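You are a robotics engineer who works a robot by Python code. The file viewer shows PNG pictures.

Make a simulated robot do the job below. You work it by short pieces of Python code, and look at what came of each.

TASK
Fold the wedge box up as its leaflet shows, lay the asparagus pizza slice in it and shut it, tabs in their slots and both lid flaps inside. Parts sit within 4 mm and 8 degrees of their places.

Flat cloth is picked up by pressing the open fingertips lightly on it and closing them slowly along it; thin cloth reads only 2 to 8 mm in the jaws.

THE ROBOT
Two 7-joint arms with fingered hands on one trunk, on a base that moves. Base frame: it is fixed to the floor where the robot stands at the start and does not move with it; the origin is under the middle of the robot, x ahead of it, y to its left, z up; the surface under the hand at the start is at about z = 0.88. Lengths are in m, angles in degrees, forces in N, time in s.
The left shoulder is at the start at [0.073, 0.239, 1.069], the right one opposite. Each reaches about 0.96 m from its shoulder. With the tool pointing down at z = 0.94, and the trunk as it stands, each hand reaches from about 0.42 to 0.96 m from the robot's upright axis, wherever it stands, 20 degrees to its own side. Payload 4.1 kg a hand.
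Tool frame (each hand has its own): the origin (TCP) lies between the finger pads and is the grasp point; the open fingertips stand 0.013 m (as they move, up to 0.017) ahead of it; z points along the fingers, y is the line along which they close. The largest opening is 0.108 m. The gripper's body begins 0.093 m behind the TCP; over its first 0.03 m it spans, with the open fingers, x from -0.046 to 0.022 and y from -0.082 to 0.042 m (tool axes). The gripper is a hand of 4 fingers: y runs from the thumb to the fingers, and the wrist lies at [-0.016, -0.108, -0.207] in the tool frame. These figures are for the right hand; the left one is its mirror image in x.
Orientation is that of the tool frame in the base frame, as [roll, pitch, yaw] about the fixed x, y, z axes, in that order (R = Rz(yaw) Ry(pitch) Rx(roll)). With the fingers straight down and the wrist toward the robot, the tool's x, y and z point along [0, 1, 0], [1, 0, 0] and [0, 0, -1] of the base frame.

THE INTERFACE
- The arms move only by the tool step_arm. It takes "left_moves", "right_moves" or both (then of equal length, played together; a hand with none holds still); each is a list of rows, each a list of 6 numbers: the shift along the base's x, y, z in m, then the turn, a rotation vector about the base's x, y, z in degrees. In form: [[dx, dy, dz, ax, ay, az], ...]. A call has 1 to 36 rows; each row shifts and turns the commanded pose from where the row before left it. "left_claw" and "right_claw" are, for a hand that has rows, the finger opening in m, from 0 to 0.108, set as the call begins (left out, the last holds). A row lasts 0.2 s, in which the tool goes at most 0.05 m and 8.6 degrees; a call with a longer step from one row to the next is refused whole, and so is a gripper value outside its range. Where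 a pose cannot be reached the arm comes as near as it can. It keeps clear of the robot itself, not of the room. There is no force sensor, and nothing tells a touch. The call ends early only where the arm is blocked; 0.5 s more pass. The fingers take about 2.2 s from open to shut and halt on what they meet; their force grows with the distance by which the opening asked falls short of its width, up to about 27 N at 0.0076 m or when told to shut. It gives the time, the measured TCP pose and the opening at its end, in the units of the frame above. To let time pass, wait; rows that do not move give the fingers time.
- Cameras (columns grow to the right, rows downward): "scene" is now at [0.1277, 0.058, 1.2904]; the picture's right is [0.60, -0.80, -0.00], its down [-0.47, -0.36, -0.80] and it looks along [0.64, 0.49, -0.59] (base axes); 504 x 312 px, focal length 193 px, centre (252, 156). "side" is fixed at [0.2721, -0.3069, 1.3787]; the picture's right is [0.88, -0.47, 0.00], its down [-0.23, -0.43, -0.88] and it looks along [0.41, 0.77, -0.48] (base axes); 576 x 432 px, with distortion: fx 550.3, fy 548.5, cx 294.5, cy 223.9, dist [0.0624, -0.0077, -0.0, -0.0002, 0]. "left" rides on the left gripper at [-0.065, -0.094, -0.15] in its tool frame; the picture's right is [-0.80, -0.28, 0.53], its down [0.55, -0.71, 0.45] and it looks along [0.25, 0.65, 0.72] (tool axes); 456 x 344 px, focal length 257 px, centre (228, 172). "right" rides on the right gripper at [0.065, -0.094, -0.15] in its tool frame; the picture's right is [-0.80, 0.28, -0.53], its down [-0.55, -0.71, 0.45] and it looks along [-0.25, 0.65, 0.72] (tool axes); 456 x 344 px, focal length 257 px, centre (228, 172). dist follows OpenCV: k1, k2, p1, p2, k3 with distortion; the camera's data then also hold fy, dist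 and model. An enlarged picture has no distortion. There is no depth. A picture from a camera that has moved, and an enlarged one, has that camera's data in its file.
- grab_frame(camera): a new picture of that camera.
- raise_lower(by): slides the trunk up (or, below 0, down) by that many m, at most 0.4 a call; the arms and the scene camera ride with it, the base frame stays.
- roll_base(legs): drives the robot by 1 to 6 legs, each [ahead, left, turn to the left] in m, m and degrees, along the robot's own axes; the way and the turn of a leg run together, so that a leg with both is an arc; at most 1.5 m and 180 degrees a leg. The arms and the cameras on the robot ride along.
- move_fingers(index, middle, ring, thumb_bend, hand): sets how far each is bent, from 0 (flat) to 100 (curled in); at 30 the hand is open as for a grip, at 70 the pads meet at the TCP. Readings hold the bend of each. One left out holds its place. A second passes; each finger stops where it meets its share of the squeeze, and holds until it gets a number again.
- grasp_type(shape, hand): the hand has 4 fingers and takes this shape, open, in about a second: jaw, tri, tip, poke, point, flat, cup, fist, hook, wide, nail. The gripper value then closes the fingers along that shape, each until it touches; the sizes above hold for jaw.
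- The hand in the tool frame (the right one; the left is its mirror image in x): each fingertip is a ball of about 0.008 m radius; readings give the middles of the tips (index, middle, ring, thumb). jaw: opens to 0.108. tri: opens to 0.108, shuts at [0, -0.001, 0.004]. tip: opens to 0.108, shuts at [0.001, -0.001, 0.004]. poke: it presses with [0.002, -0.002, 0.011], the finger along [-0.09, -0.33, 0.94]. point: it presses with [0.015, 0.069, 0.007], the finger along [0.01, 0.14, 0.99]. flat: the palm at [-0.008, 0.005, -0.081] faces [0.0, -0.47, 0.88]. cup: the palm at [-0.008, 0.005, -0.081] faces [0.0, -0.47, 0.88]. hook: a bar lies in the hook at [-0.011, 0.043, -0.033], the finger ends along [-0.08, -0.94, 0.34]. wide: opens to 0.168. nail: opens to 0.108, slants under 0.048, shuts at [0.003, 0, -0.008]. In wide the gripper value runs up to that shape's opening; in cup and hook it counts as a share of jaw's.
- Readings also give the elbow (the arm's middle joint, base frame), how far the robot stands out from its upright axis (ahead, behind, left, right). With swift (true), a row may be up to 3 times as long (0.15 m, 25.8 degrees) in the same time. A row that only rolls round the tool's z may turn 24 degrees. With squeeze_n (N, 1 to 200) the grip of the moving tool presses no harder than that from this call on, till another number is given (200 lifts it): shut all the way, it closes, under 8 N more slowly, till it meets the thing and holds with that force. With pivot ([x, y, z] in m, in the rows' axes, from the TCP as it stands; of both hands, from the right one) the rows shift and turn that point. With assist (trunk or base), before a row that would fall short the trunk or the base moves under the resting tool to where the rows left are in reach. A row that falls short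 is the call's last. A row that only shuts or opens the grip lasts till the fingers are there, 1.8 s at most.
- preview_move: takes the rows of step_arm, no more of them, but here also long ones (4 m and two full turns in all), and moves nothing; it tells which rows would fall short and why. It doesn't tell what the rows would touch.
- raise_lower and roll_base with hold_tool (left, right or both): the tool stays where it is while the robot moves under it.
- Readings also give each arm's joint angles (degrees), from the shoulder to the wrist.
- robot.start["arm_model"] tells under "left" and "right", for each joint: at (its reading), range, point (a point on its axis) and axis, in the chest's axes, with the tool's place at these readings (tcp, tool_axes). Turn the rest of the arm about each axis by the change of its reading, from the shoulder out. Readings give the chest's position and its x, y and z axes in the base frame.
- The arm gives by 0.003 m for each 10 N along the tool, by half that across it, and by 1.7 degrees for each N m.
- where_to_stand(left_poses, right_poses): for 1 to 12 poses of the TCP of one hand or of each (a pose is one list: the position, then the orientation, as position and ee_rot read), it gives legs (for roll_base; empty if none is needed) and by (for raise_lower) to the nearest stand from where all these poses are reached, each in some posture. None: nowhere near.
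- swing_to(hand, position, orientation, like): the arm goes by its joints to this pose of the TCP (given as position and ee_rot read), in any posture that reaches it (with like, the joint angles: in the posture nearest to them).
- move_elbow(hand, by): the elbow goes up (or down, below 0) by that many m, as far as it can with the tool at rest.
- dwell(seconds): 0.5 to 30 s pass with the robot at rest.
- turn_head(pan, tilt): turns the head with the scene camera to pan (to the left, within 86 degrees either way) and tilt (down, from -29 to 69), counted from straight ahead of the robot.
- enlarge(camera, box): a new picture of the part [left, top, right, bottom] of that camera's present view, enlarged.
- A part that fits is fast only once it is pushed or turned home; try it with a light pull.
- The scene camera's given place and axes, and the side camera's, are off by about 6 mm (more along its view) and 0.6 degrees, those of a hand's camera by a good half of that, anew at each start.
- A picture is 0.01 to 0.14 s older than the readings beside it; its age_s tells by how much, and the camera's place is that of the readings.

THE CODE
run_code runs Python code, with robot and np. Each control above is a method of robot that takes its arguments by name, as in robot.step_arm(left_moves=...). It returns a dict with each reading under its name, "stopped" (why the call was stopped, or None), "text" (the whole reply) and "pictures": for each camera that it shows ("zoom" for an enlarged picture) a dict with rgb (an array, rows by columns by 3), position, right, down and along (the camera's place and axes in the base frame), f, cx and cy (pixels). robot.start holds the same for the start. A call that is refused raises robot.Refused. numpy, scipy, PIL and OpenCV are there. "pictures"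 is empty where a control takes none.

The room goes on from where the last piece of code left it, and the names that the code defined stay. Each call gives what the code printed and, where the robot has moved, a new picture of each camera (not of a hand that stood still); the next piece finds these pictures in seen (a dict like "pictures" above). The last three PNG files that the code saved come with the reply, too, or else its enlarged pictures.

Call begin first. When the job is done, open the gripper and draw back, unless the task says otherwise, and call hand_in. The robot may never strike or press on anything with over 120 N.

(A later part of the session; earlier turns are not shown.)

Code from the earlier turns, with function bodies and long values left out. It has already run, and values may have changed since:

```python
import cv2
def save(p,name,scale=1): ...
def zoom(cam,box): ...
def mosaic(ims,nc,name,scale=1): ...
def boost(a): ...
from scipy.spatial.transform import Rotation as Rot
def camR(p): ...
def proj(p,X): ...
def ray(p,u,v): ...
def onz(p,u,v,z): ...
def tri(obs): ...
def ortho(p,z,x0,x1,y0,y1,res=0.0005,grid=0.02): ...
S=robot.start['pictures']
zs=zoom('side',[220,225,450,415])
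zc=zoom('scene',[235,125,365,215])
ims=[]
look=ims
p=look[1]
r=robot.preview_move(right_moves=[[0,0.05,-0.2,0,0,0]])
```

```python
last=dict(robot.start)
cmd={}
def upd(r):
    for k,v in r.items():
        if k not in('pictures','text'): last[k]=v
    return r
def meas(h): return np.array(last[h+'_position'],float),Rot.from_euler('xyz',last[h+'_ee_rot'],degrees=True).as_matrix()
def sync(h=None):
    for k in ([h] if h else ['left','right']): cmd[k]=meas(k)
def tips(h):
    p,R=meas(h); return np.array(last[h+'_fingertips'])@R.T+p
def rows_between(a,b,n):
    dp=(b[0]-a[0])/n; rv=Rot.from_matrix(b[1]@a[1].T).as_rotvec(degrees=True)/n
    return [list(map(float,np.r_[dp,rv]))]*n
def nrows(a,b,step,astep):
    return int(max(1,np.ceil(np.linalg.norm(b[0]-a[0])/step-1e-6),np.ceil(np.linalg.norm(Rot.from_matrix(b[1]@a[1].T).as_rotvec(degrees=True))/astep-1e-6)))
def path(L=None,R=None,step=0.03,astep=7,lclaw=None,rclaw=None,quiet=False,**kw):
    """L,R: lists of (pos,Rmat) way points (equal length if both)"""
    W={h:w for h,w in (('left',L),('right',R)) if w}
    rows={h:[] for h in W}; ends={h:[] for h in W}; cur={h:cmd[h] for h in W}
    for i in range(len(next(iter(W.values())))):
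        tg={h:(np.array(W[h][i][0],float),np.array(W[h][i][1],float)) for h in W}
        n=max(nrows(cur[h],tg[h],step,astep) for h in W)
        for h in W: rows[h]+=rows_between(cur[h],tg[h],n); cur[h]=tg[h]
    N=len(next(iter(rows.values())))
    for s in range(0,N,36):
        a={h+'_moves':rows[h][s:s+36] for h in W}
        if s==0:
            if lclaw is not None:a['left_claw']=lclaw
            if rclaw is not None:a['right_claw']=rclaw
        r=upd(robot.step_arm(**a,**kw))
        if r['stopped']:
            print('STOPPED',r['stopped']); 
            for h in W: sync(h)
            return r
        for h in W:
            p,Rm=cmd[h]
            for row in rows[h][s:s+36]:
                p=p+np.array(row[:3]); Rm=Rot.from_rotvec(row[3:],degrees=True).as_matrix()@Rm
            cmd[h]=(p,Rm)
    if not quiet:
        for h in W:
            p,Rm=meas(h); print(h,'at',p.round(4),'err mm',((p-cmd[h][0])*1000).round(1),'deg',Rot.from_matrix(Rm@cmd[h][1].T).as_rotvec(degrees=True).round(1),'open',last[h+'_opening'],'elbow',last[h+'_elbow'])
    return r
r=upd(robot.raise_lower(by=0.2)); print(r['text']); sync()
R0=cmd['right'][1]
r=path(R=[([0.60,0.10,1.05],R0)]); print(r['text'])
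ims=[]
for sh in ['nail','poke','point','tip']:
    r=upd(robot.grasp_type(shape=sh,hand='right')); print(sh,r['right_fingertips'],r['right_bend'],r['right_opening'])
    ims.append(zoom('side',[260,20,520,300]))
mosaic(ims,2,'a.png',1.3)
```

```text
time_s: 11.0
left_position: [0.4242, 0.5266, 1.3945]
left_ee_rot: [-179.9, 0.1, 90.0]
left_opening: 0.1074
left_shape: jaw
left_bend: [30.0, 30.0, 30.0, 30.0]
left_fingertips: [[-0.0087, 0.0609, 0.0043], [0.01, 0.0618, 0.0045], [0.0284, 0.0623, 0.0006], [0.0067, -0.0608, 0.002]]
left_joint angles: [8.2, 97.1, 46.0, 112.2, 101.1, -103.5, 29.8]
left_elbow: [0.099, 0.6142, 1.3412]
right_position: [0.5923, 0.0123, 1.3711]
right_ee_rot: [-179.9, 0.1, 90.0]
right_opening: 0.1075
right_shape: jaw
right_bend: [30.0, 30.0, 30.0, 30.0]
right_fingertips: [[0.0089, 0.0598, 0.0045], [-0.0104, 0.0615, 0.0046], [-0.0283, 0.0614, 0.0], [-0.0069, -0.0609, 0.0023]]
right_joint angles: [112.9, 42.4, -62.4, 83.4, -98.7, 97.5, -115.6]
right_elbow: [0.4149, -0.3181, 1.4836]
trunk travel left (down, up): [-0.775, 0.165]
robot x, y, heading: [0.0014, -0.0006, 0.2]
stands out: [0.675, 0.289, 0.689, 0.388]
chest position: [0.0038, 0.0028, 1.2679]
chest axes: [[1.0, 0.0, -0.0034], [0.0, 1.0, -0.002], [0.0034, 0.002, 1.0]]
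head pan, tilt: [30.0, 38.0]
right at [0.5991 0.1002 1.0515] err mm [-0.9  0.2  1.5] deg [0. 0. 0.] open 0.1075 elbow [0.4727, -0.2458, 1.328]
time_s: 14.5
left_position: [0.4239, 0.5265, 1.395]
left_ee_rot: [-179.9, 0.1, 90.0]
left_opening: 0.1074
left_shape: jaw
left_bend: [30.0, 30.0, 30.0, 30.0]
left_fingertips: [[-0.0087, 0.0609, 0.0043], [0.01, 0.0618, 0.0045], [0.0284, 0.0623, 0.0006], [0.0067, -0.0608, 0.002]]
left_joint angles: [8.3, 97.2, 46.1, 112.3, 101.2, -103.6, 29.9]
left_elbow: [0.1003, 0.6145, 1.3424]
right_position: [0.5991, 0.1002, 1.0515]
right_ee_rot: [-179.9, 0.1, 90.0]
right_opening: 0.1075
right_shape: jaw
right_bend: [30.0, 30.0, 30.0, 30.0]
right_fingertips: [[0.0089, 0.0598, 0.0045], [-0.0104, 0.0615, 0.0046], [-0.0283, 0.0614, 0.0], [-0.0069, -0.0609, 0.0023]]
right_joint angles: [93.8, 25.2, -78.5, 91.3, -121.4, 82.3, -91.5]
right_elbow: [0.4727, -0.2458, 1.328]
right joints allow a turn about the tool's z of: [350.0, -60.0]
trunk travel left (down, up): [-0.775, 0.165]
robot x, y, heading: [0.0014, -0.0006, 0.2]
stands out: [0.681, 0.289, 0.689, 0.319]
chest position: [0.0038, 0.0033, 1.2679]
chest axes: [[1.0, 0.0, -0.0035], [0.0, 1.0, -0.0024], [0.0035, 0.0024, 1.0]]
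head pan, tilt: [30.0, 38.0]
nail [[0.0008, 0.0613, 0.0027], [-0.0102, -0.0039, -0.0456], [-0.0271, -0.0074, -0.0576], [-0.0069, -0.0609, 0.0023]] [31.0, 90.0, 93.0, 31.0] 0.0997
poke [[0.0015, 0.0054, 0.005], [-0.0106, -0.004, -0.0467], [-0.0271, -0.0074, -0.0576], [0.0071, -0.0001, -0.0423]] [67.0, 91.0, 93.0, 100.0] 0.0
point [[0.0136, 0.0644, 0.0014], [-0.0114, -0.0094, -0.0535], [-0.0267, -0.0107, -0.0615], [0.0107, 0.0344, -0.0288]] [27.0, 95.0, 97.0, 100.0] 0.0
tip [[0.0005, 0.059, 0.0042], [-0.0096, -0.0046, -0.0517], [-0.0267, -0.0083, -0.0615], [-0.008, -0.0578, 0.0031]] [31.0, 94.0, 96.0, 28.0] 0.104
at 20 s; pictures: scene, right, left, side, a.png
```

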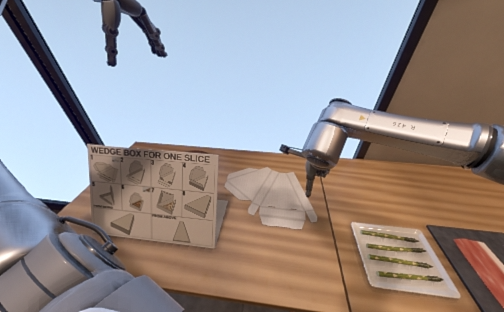

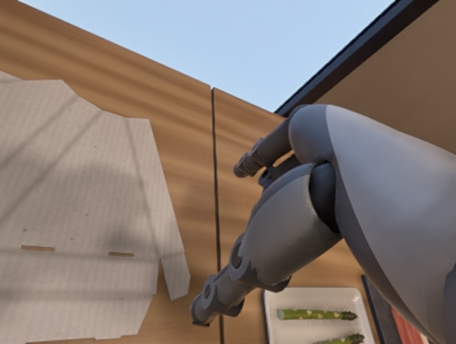

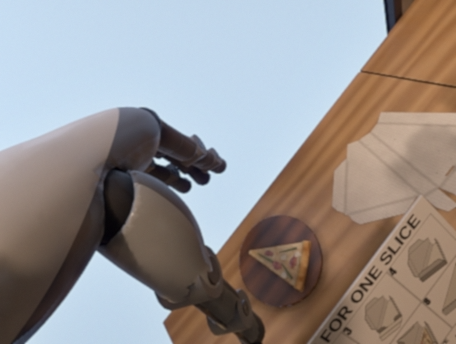

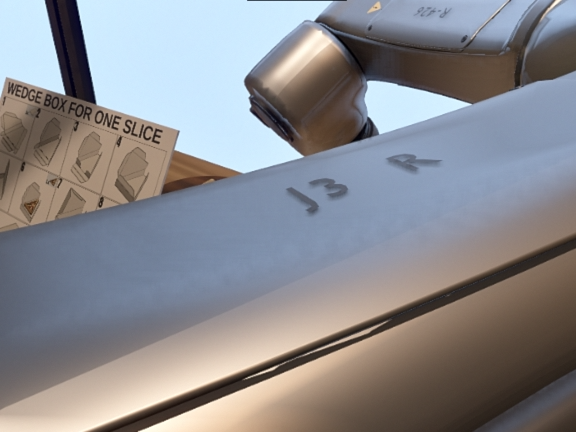

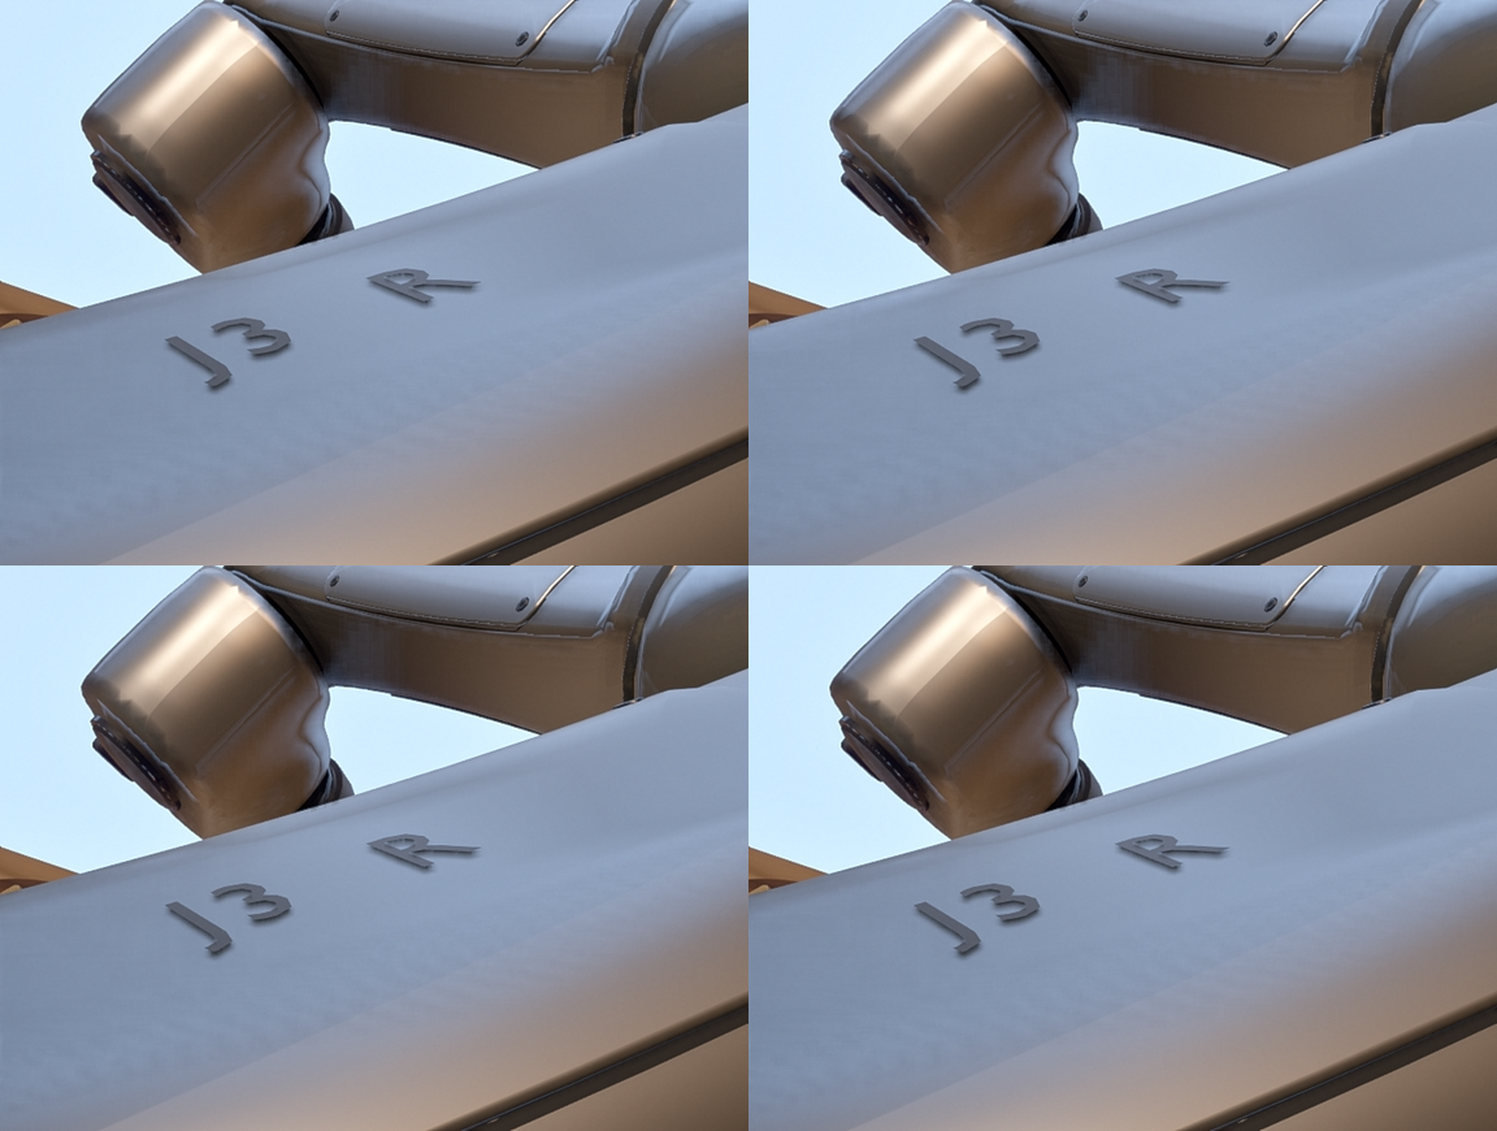

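```python
TH=np.radians(22.8)
T=Rot.from_euler('z',TH).as_matrix()   # table axes: u ahead, v left
def W(u,v,z): return T@np.array([u,v,z],float)
def U(p): return np.asarray(p,float)@T
path(R=[([0.56,-0.05,1.2],R0)])
r=upd(robot.roll_base(legs=[[-0.04,0,0],[0,0,22.6],[0,-0.09,0]])); print(r['text']); sync()
upd(robot.turn_head(pan=0,tilt=40));print(U([*last['robot x, y, heading'][:2],0]))
```

```text
right at [ 0.5571 -0.0522  1.2019] err mm [-2.9 -2.2  1.9] deg [0. 0. 0.] open 0.1039 elbow [0.4191, -0.4016, 1.4115]
time_s: 25.7
left_position: [0.1816, 0.565, 1.3953]
left_ee_rot: [-180.0, 0.1, 112.9]
left_opening: 0.1074
left_shape: jaw
left_bend: [30.0, 30.0, 30.0, 30.0]
left_fingertips: [[-0.0087, 0.0609, 0.0043], [0.0103, 0.0617, 0.0041], [0.0284, 0.0623, 0.0006], [0.0067, -0.0608, 0.002]]
left_joint angles: [8.1, 96.6, 46.1, 112.5, 100.8, -103.6, 29.7]
left_elbow: [-0.1504, 0.5212, 1.3376]
right_position: [0.5306, 0.0852, 1.2009]
right_ee_rot: [-179.8, 0.1, 112.9]
right_opening: 0.1039
right_shape: tip
right_bend: [31.0, 93.0, 95.0, 30.0]
right_fingertips: [[0.0005, 0.059, 0.0042], [-0.0102, -0.0041, -0.0509], [-0.0267, -0.0076, -0.0604], [-0.0066, -0.0609, 0.0018]]
right_joint angles: [98.9, 52.1, -68.9, 110.7, -106.6, 88.2, -99.9]
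right_elbow: [0.5352, -0.2897, 1.4124]
trunk travel left (down, up): [-0.777, 0.163]
robot x, y, heading: [-0.0027, -0.0852, 23.1]
stands out: [0.627, 0.289, 0.687, 0.462]
chest position: [-0.0016, -0.0817, 1.271]
chest axes: [[0.9213, 0.3887, -0.0032], [-0.3887, 0.9213, -0.0005], [0.0027, 0.0017, 1.0]]
head pan, tilt: [30.0, 38.0]
[-0.03548129 -0.07718114  0.        ]
at 27 s; pictures: scene, right, left, side
```

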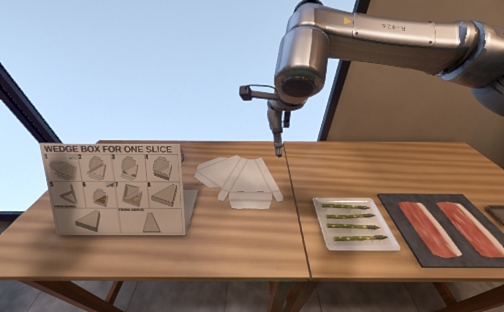

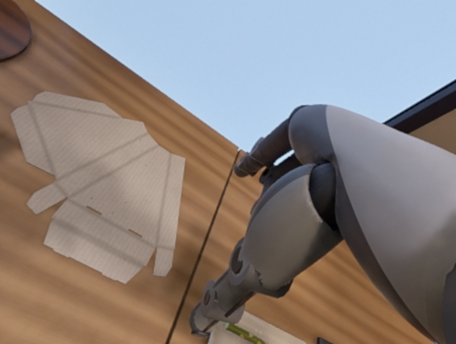

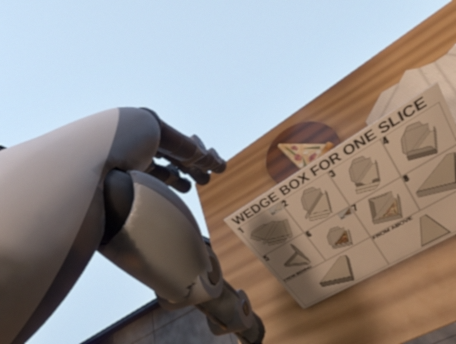

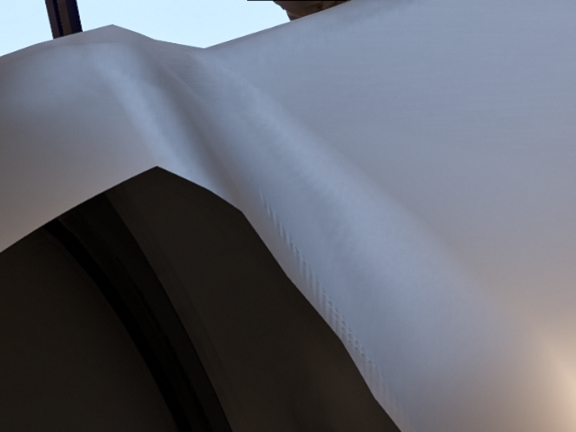

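```python
AM=robot.start['arm_model']
def fk(h,q):
    m=AM[h]; Rc=np.eye(3); t=np.zeros(3); pts=[]; axs=[]
    for i in range(7):
        p=np.array(m['point'][i]); a=np.array(m['axis'][i]); a=a/np.linalg.norm(a)
        pts.append(Rc@p+t); axs.append(Rc@a)
        Ri=Rot.from_rotvec(a*np.radians(q[i]-m['at'][i])).as_matrix()
        t=t+Rc@(p-Ri@p); Rc=Rc@Ri
    C=np.array(last['chest axes']).T; c=np.array(last['chest position'])
    return C@(Rc@np.array(m['tcp'])+t)+c, C@Rc@np.array(m['tool_axes']).T, np.array(pts)@C.T+c, np.array(axs)@C.T
for h in('left','right'):
    p,Rm,pts,_=fk(h,last[h+'_joint angles']); print(h,p-meas(h)[0],Rot.from_matrix(Rm@meas(h)[1].T).as_rotvec(degrees=True),pts[3]-last[h+'_elbow'])
def ori(yaw,pitch=0,roll=0):
    """yaw: heading of tool y in table frame; pitch>0: fingers point toward +y (wrist lowers); roll: fingers point toward +x tool"""
    B=np.array([[0,1,0],[1,0,0],[0,0,-1.]]).T
    return T@Rot.from_euler('z',yaw,degrees=True).as_matrix()@B@Rot.from_euler('XY',[-pitch,roll],degrees=True).as_matrix()
print(U(ori(0,20,0)[:,2]),U(ori(0,0,20)[:,2]))
r=path(R=[(W(0.55,-0.12,1.12),ori(80))]); print(last['right_joint angles'])
upd(robot.grasp_type(shape='nail',hand='right'))
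ims=[]
for o in [0.1,0.048,0.03,0.0]:
    path(R=[cmd['right']],rclaw=o,quiet=True); print(o,last['right_fingertips'],last['right_bend'],last['right_opening'])
    p=robot.grab_frame(camera='scene')['pictures']['scene']; c=proj(p,meas('right')[0]+[0,0,0.03])
    ims.append(zoom('scene',[c[0]-45,c[1]-28,c[0]+45,c[1]+28]))
mosaic(ims,2,'a.png',1.5)
```

```text
left [-0.0024577  -0.00359643  0.00202237] [0.20381543 0.04239825 0.01101032] [0.00057211 0.00258145 0.00422045]
right [-0.00224772 -0.00158958  0.00121253] [ 0.17399899 -0.20214004 -0.03729999] [0.00134185 0.00133755 0.00310526]
[ 3.42020143e-01 -2.68649769e-19 -9.39692621e-01] [ 4.29893657e-18  3.42020143e-01 -9.39692621e-01]
right at [0.5457 0.0973 1.1446] err mm [-7.8 -5.2 24.6] deg [  0.   -0.1 -24.2] open 0.1039 elbow [0.5464, -0.3444, 1.3247]
[82.4, 56.9, -65.4, 101.9, -88.5, 58.5, -172.2]
0.1 [[0.0005, 0.0526, 0.0048], [-0.0086, -0.0043, -0.052], [-0.0263, -0.0068, -0.0613], [-0.0065, -0.0535, 0.0044]] [35.0, 93.0, 95.0, 32.0] 0.1005
0.048 [[0.0005, 0.031, -0.0087], [-0.0094, -0.0034, -0.0507], [-0.0269, -0.0078, -0.0597], [-0.002, -0.0319, -0.0085]] [58.0, 93.0, 95.0, 31.0] 0.0486
0.03 [[0.0014, 0.0217, -0.0079], [-0.0094, -0.0034, -0.0507], [-0.0271, -0.0071, -0.06], [0.0004, -0.0235, -0.0093]] [68.0, 93.0, 95.0, 30.0] 0.0309
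0.0 [[0.0031, 0.005, -0.0076], [-0.0089, -0.0034, -0.0532], [-0.0266, -0.0067, -0.0623], [0.0037, -0.0057, -0.0099]] [74.0, 94.0, 96.0, 30.0] 0.0
at 37 s; pictures: scene, right, side, a.png
```

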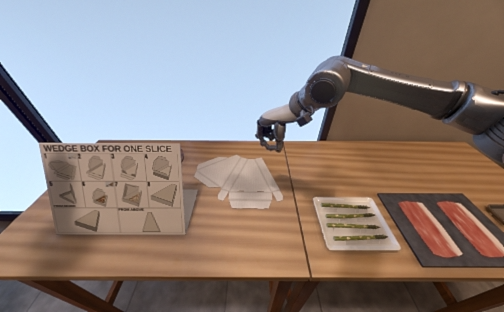

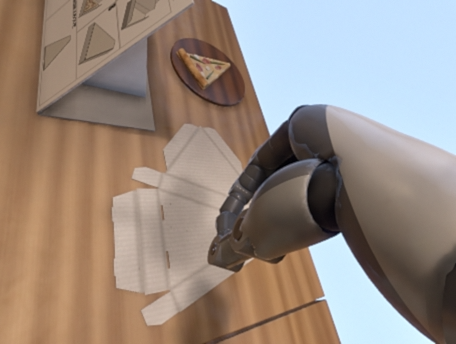

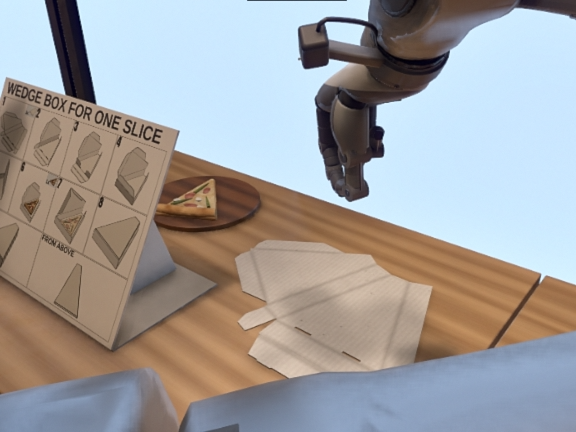

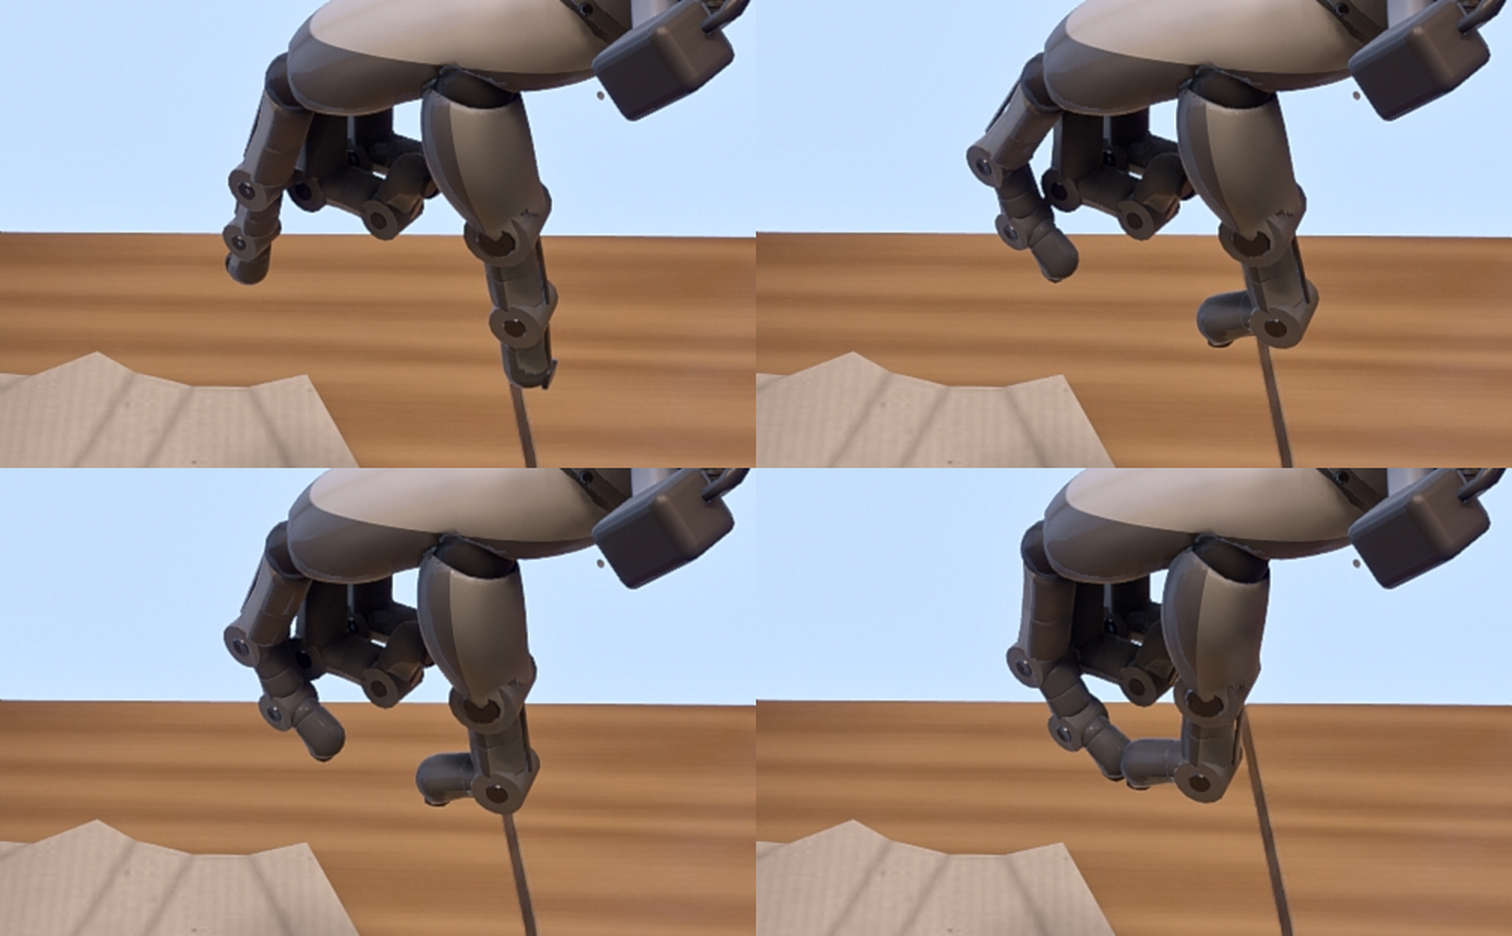

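```python
sync()
def cam(c): return robot.grab_frame(camera=c)['pictures'][c]
def zat(c,X,half,p=None):
    """zoom of camera c round point X, half width in m"""
    p=p or cam(c); uv=proj(p,X); d=(np.asarray(X)-p['position'])@p['along']
    H,Wd=p['rgb'].shape[:2]; a=half*p['f']/d; a=min(max(a,Wd/12.5),Wd/2); b=a*H/Wd
    x=np.clip(uv[0],a,Wd-a); y=np.clip(uv[1],b,H-b)
    return zoom(c,[float(x-a),float(y-b),float(x+a),float(y+b)])
path(R=[(W(0.45,-0.10,1.22),ori(50,0,0))],rclaw=0.03); print(last['right_joint angles'])
X=meas('right')[0]
z1=zat('scene',X,0.04); z2=zat('right',X,0.04); z3=zat('side',X,0.04)
save(z1,'a.png',2.5); save(z2,'b.png',2); save(z3,'c.png',2)
```

```text
right at [0.4539 0.083  1.221 ] err mm [0.3 0.8 1. ] deg [ 0.2  0.  -0.2] open 0.0304 elbow [0.533, -0.3418, 1.3913]
[92.9, 59.1, -62.0, 115.7, -89.3, 66.2, -148.1]
at 39 s; pictures: scene, right, side, a.png, b.png, c.png
```

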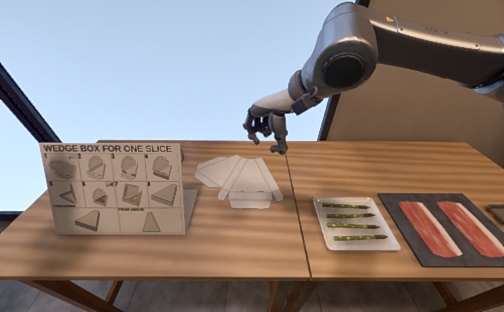

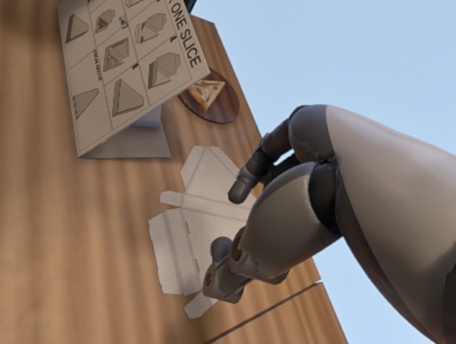

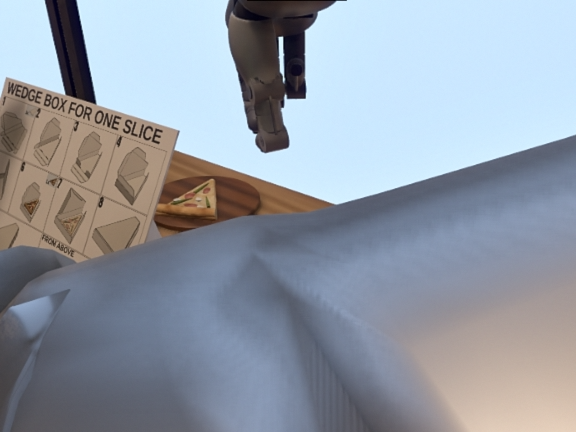

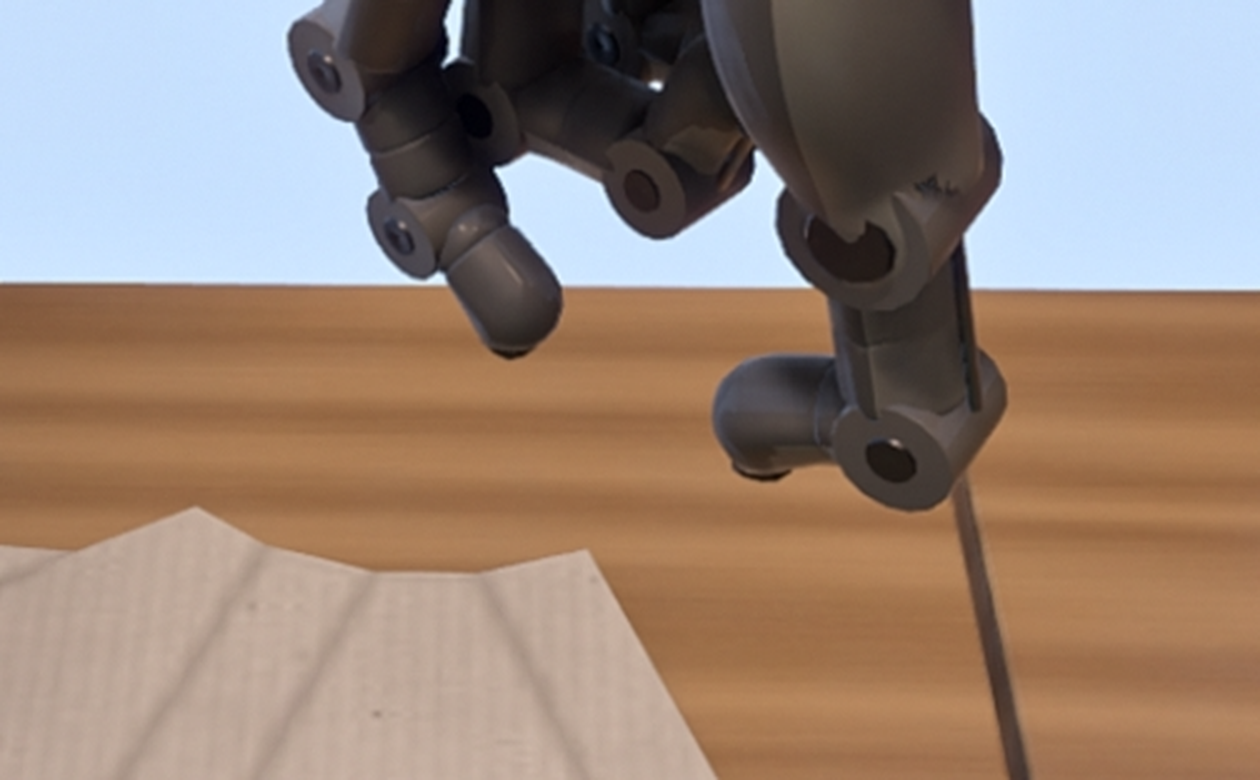

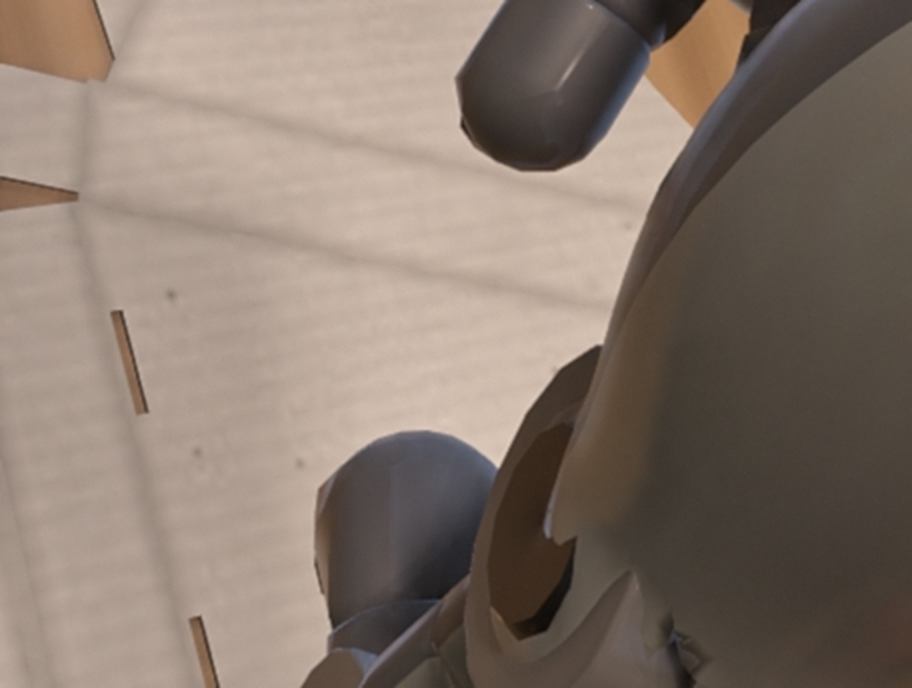

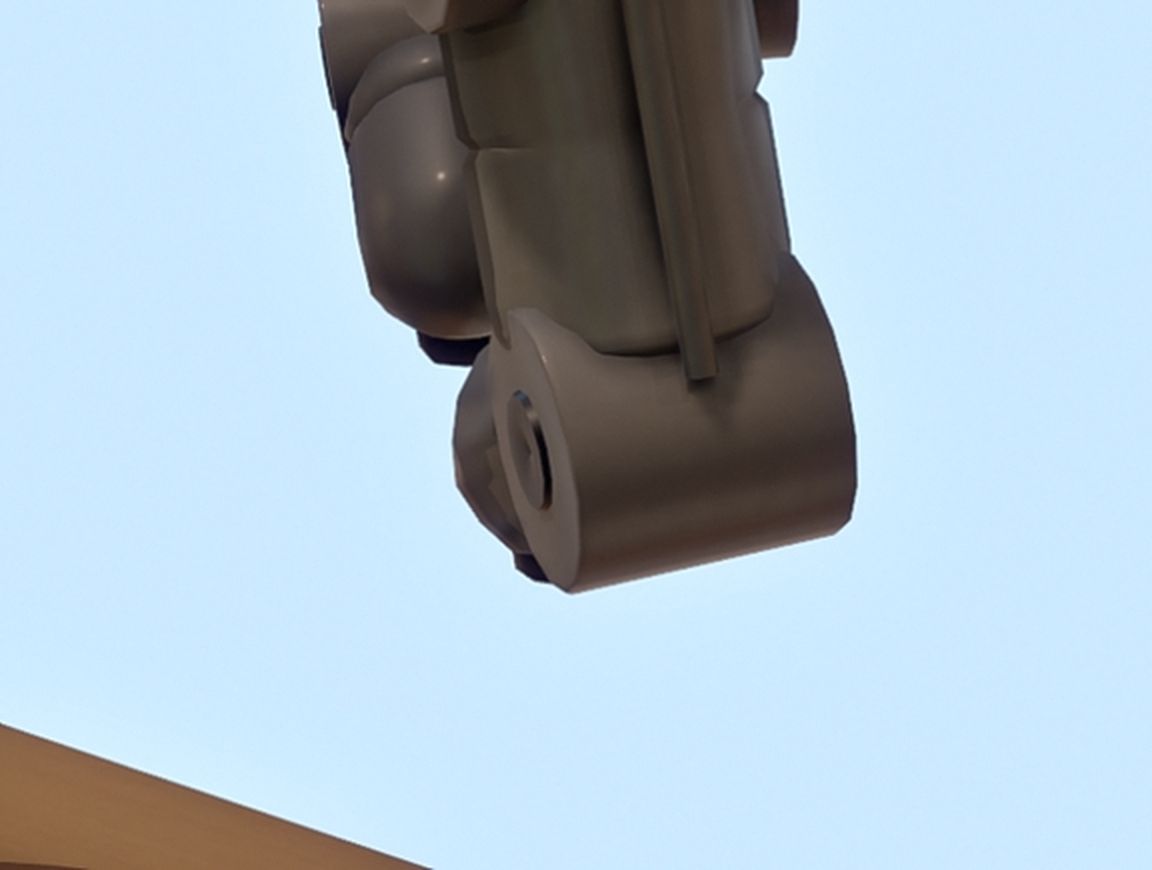

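```python
r=upd(robot.roll_base(legs=[[0,-0.16,0]])); sync(); print(r['stopped'],U([*last['robot x, y, heading'][:2],0]),last['robot x, y, heading'])
upd(robot.turn_head(pan=12,tilt=42))
from scipy.optimize import least_squares
def ik(h,pos,Rm,q0,w=0.002,elb=None):
    lo,hi=np.array(AM[h]['range']).T
    def f(q):
        p,Rr,pts,_=fk(h,q)
        e=[(p-pos)*100,Rot.from_matrix(Rr@Rm.T).as_rotvec()*20,(q-q0)*w]
        if elb is not None: e.append([(pts[3][2]-elb)*3])
        return np.concatenate(e)
    s=least_squares(f,np.clip(q0,lo+2.1,hi-2.1),bounds=(lo+2,hi-2),max_nfev=60)
    return s.x,np.linalg.norm(s.fun[:6])
LEAF=[np.array(x) for x in ([0.562,0.147,1.145],[0.545,0.56,1.155],[0.416,0.147,0.885],[0.416,0.56,0.885],[0.60,0.147,0.885],[0.60,0.56,0.885])]
g=np.linspace(0,1,22)
LP=np.array([(LEAF[0]*(1-a)+LEAF[1]*a)*(1-b)+(LEAF[2]*(1-a)+LEAF[3]*a)*b for a in g for b in g]+[(LEAF[0]*(1-a)+LEAF[1]*a)*(1-b)+(LEAF[4]*(1-a)+LEAF[5]*a)*b for a in g for b in g])
def spheres(h,q):
    p,Rm,pts,ax=fk(h,q); s=1 if h=='right' else -1
    out=[]
    def cap(a,b,r,n=8):
        for t in np.linspace(0,1,n): out.append([*U(a*(1-t)+b*t),r])
    cap(pts[1],pts[3],0.065); cap(pts[3],pts[4],0.06,3); cap(pts[4],pts[5],0.055); cap(pts[5],pts[6],0.055,3)
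    tl=lambda x,y,z:p+Rm@np.array([s*x,y,z])
    cap(pts[6],tl(-0.016,-0.07,-0.16),0.045,4); cap(tl(-0.016,-0.06,-0.145),tl(-0.012,0.015,-0.095),0.036,4)
    cap(tl(0.075,-0.10,-0.16),tl(0.065,-0.094,-0.15),0.025,2)
    return np.array(out)
def leafclear(h,q=None):
    sp=spheres(h,last[h+'_joint angles'] if q is None else q)
    return float((np.linalg.norm(sp[:,None,:3]-LP[None],axis=2)-sp[:,3:4]).min())
def armclear(ql=None,qr=None):
    a=spheres('left',last['left_joint angles'] if ql is None else ql); b=spheres('right',last['right_joint angles'] if qr is None else qr)
    return float((np.linalg.norm(a[:,None,:3]-b[None,:,:3],axis=2)-a[:,3:4]-b[None,:,3]).min())
np.set_printoptions(precision=4,suppress=True,linewidth=160)
for h,seeds,yaws in (('right',[[90,55,-65,100,-90,60,-150],[90,55,-65,100,90,-60,20]],[-40,0,45,90,120,150]),('left',[[90,55,-65,100,-90,60,-150],[90,55,-65,100,90,-60,20],last['left_joint angles'],[90,55,65,100,90,-60,20],[90,55,65,100,-90,60,20]],[40,0,-45,-90])):
    for sd in seeds:
        print(h,sd)
        for y in yaws:
            q,e=ik(h,W(0.68,-0.08,0.9),ori(y),np.array(sd,float))
            print('  ',y,q.round(0),round(e,2),U(fk(h,q)[2][3]).round(2),round(leafclear(h,q),3))
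```

```text
None [-0.03944304 -0.23627716  0.        ] [0.0552, -0.2331, 22.9]
right [90, 55, -65, 100, -90, 60, -150]
   -40 [  86.  -18.  -55.    6. -152.   75.  -93.] 0.07 [ 0.35 -0.24  1.22] 0.105
   0 [  84.    4.  -83.   46. -127.   60. -109.] 0.0 [ 0.42 -0.37  1.22] 0.127
   45 [  83.   12.  -92.   47.  -90.   33. -170.] 0.58 [ 0.43 -0.42  1.22] 0.215
   90 [  91.  -10. -145.   11. -162.  -57.  -76.] 0.43 [ 0.39 -0.29  1.21] 0.202
   120 [  90.  -11. -145.    7. -162.  -70. -101.] 3.99 [ 0.39 -0.29  1.21] 0.196
   150 [  94.   -9. -145.   13. -162.  -77. -127.] 7.48 [ 0.39 -0.29  1.23] 0.207
right [90, 55, -65, 100, 90, -60, 20]
   -40 [ 84. -11. -96.  38.  60. -81. 115.] 0.0 [ 0.37 -0.28  1.19] 0.105
   0 [ 76.   5. -86.  65.  40. -68.  89.] 0.0 [ 0.41 -0.39  1.17] 0.127
   45 [ 73.  13. -81.  68.  55. -44.  36.] 0.0 [ 0.42 -0.44  1.17] 0.216
   90 [ 77.   1. -61.  35.  96. -60. -53.] 0.01 [ 0.41 -0.36  1.18] 0.201
   120 [ 79.  -6. -47.  21.  91. -75. -87.] 3.25 [ 0.4  -0.32  1.2 ] 0.195
   150 [  81.   -7.  -51.   21.   91.  -85. -111.] 6.38 [ 0.39 -0.31  1.2 ] 0.2
left [90, 55, -65, 100, -90, 60, -150]
   40 [  75.   37.  -80.   75. -132.   81.  -80.] 0.0 [0.41 0.12 1.23] 0.059
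   0 [  68.   46.  -75.   82. -131.   56. -118.] 0.0 [0.38 0.19 1.21] 0.037
   -45 [  84.   49. -109.   77.  -90.   17. -170.] 2.98 [0.39 0.18 1.3 ] 0.033
   -90 [  96.   27. -141.   50. -162.  -53. -105.] 0.0 [0.44 0.03 1.32] 0.088
left [90, 55, -65, 100, 90, -60, 20]
   40 [ 63.  36. -78.  91.  36. -90. 112.] 0.0 [0.39 0.14 1.15] 0.064
   0 [ 56.  44. -71.  97.  32. -66.  74.] 0.0 [0.35 0.19 1.14] 0.047
   -45 [ 62.  50. -75.  92.  66. -39.  16.] 0.0 [0.36 0.22 1.19] 0.013
   -90 [ 62.  39. -59.  68. 104. -66. -60.] 0.0 [0.38 0.16 1.17] 0.0
left [8.2, 97.0, 46.0, 112.2, 101.0, -103.5, 29.7]
   40 [  44.   20.  -44.   85.    8. -100.   85.] 0.0 [0.33 0.07 1.03] 0.093
   0 [ 41.  30. -44.  94.  21. -78.  53.] 0.01 [0.31 0.14 1.03] 0.057
   -45 [ 42.  35. -38.  90.  54. -65.  -1.] 0.01 [0.32 0.17 1.06] 0.024
   -90 [ 50.  25. -23.  67.  74. -88. -61.] 0.0 [0.36 0.1  1.08] 0.028
left [90, 55, 65, 100, 90, -60, 20]
   40 [  40.   11.  -32.   82.   -5. -100.   74.] 0.0 [0.31 0.03 1.  ] 0.123
   0 [ 35.  17. -28.  92.  11. -83.  37.] 0.0 [0.29 0.08 0.98] 0.094
   -45 [ 39.  26. -26.  89.  48. -74.  -8.] 0.0 [0.31 0.13 1.02] 0.04
   -90 [ 50.  23. -20.  67.  71. -90. -62.] 0.0 [0.36 0.09 1.07] 0.034
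left [90, 55, 65, 100, -90, 60, 20]
   40 [  21.  -11.   32.   93. -162.   61.  170.] 15.24 [ 0.19 -0.06  0.92] 0.07
   0 [  32.    8.   11.   85. -162.   79.  170.] 4.76 [0.27 0.04 0.96] 0.069
   -45 [100. -15. 145.  90. 131.  69.  58.] 0.0 [ 0.39 -0.19  1.27] 0.092
   -90 [ 95.  -2. 145.  68. 101.  84.  37.] 0.0 [ 0.42 -0.11  1.26] 0.106
at 42 s; pictures: scene, right, left, side
```

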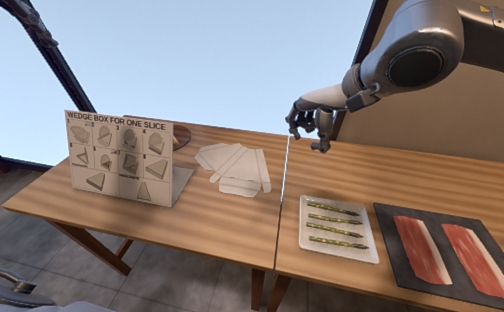

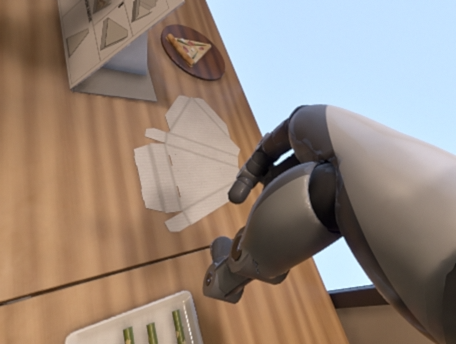

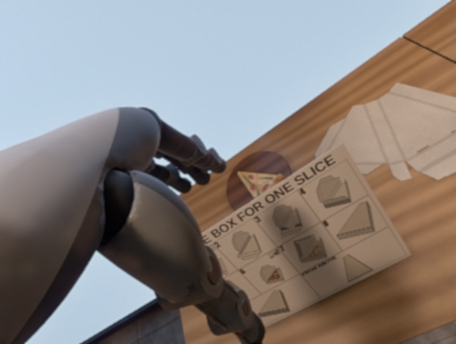

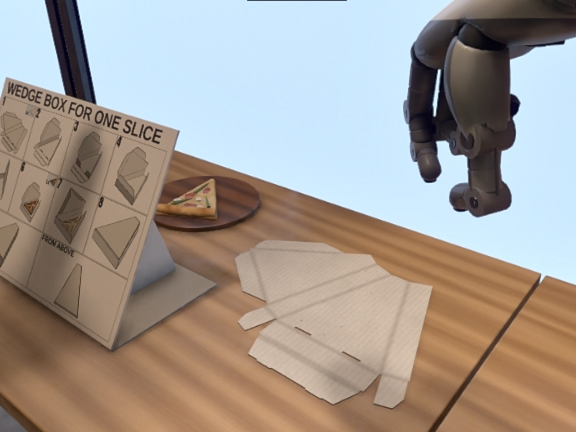

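```python
def eul(Rm): return list(map(float,Rot.from_matrix(Rm).as_euler('xyz',degrees=True)))
def swing(h,pos,Rm,seed,elb=None):
    q,e=ik(h,pos,Rm,np.array(seed,float),elb=elb)
    q0=np.array(last[h+'_joint angles'])
    cl=min(leafclear(h,q0+(q-q0)*t) for t in np.linspace(0,1,12))
    ac=min(armclear(**{'q'+h[0]:q0+(q-q0)*t}) for t in np.linspace(0,1,12))
    print('plan',q.round(0),round(e,3),'leaf',round(cl,3),'arms',round(ac,3))
    if e>0.5 or cl<0.03: print('not done'); return
    r=upd(robot.swing_to(hand=h,position=list(map(float,pos)),orientation=eul(Rm),like=list(map(float,q)))); sync(h)
    print(r['stopped'],last[h+'_joint angles'],U(meas(h)[0])); return r
swing('right',W(0.58,-0.36,1.17),ori(50),[73,40,-75,90,70,-44,10])
swing('left',W(0.58,-0.04,1.27),ori(0),[70,60,-71,97,50,-70,60])
```

```text
plan [ 82.  66. -66. 120.  85. -58.  25.] 0.0 leaf 0.415 arms 0.336
None [81.1, 66.2, -64.2, 120.0, 85.4, -59.0, 25.2] [ 0.5804 -0.3609  1.1706]
plan [ 88.  69. -59. 123.  75. -89.  74.] 0.0 leaf 0.202 arms 0.243
None [86.7, 68.6, -56.4, 123.9, 74.8, -90.1, 73.9] [ 0.5794 -0.0415  1.2711]
at 50 s; pictures: scene, right, left, side
```

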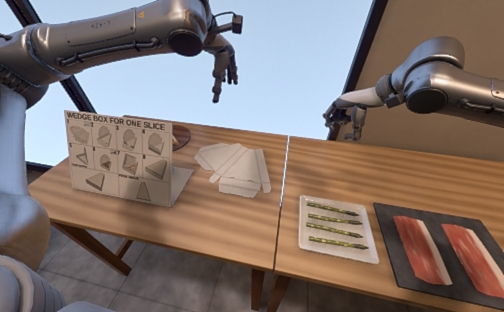

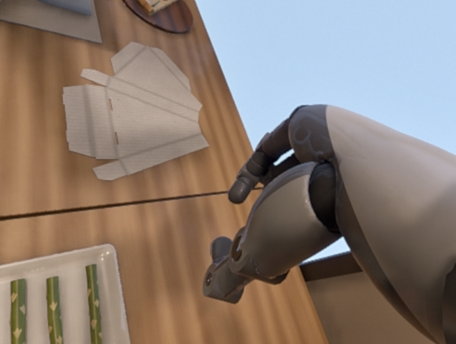

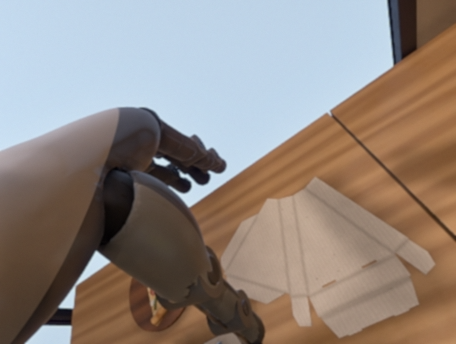

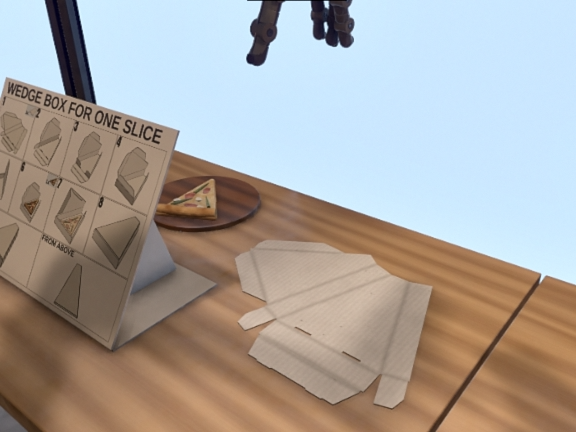

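```python
def ortT(p,z,u0,u1,v0,v1,res=0.0005,grid=0.02):
    us=np.arange(u1,u0,-res); vs=np.arange(v1,v0,-res)
    A,B=np.meshgrid(us,vs,indexing='ij')
    X=np.stack([A,B,np.full_like(A,z)],-1)@T.T
    uv=proj(p,X).astype(np.float32)
    im=cv2.remap(p['rgb'],uv[...,0]-0.5,uv[...,1]-0.5,cv2.INTER_CUBIC).copy()
    im[((X-p['position'])@p['along'])<0.01]=0
    if grid:
        for gx in np.arange(np.ceil(u0/grid)*grid,u1,grid):
            r=int(round((u1-gx)/res)); cv2.putText(im,'%.2f'%gx,(2,r+4),0,0.4,(0,0,255),1)
            for gy in np.arange(np.ceil(v0/grid)*grid,v1,grid):
                cv2.circle(im,(int(round((v1-gy)/res)),r),1,(0,0,255),-1)
        for gy in np.arange(np.ceil(v0/grid)*grid,v1,grid):
            cv2.putText(im,'%.2f'%gy,(int(round((v1-gy)/res))-16,12),0,0.4,(0,0,255),1)
    return im
upd(robot.grasp_type(shape='poke',hand='left'))
path(L=[(W(0.62,0.06,1.2),ori(15))]); print(leafclear('left'))
zl=zat('left',W(0.68,0.0,0.88),0.22); save(zl,'b.png',2)
save(ortT(zl,0.88,0.50,0.84,-0.22,0.22,res=0.0003,grid=0),'a.png')
```

```text
left at [0.5484 0.2981 1.1992] err mm [ 0.1  2.5 -0.8] deg [-0.1  0.  -0. ] open 0.0 elbow [0.1464, 0.3903, 1.3358]
0.14540080687952972
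at 54 s; pictures: scene, left, side, b.png, a.png
```

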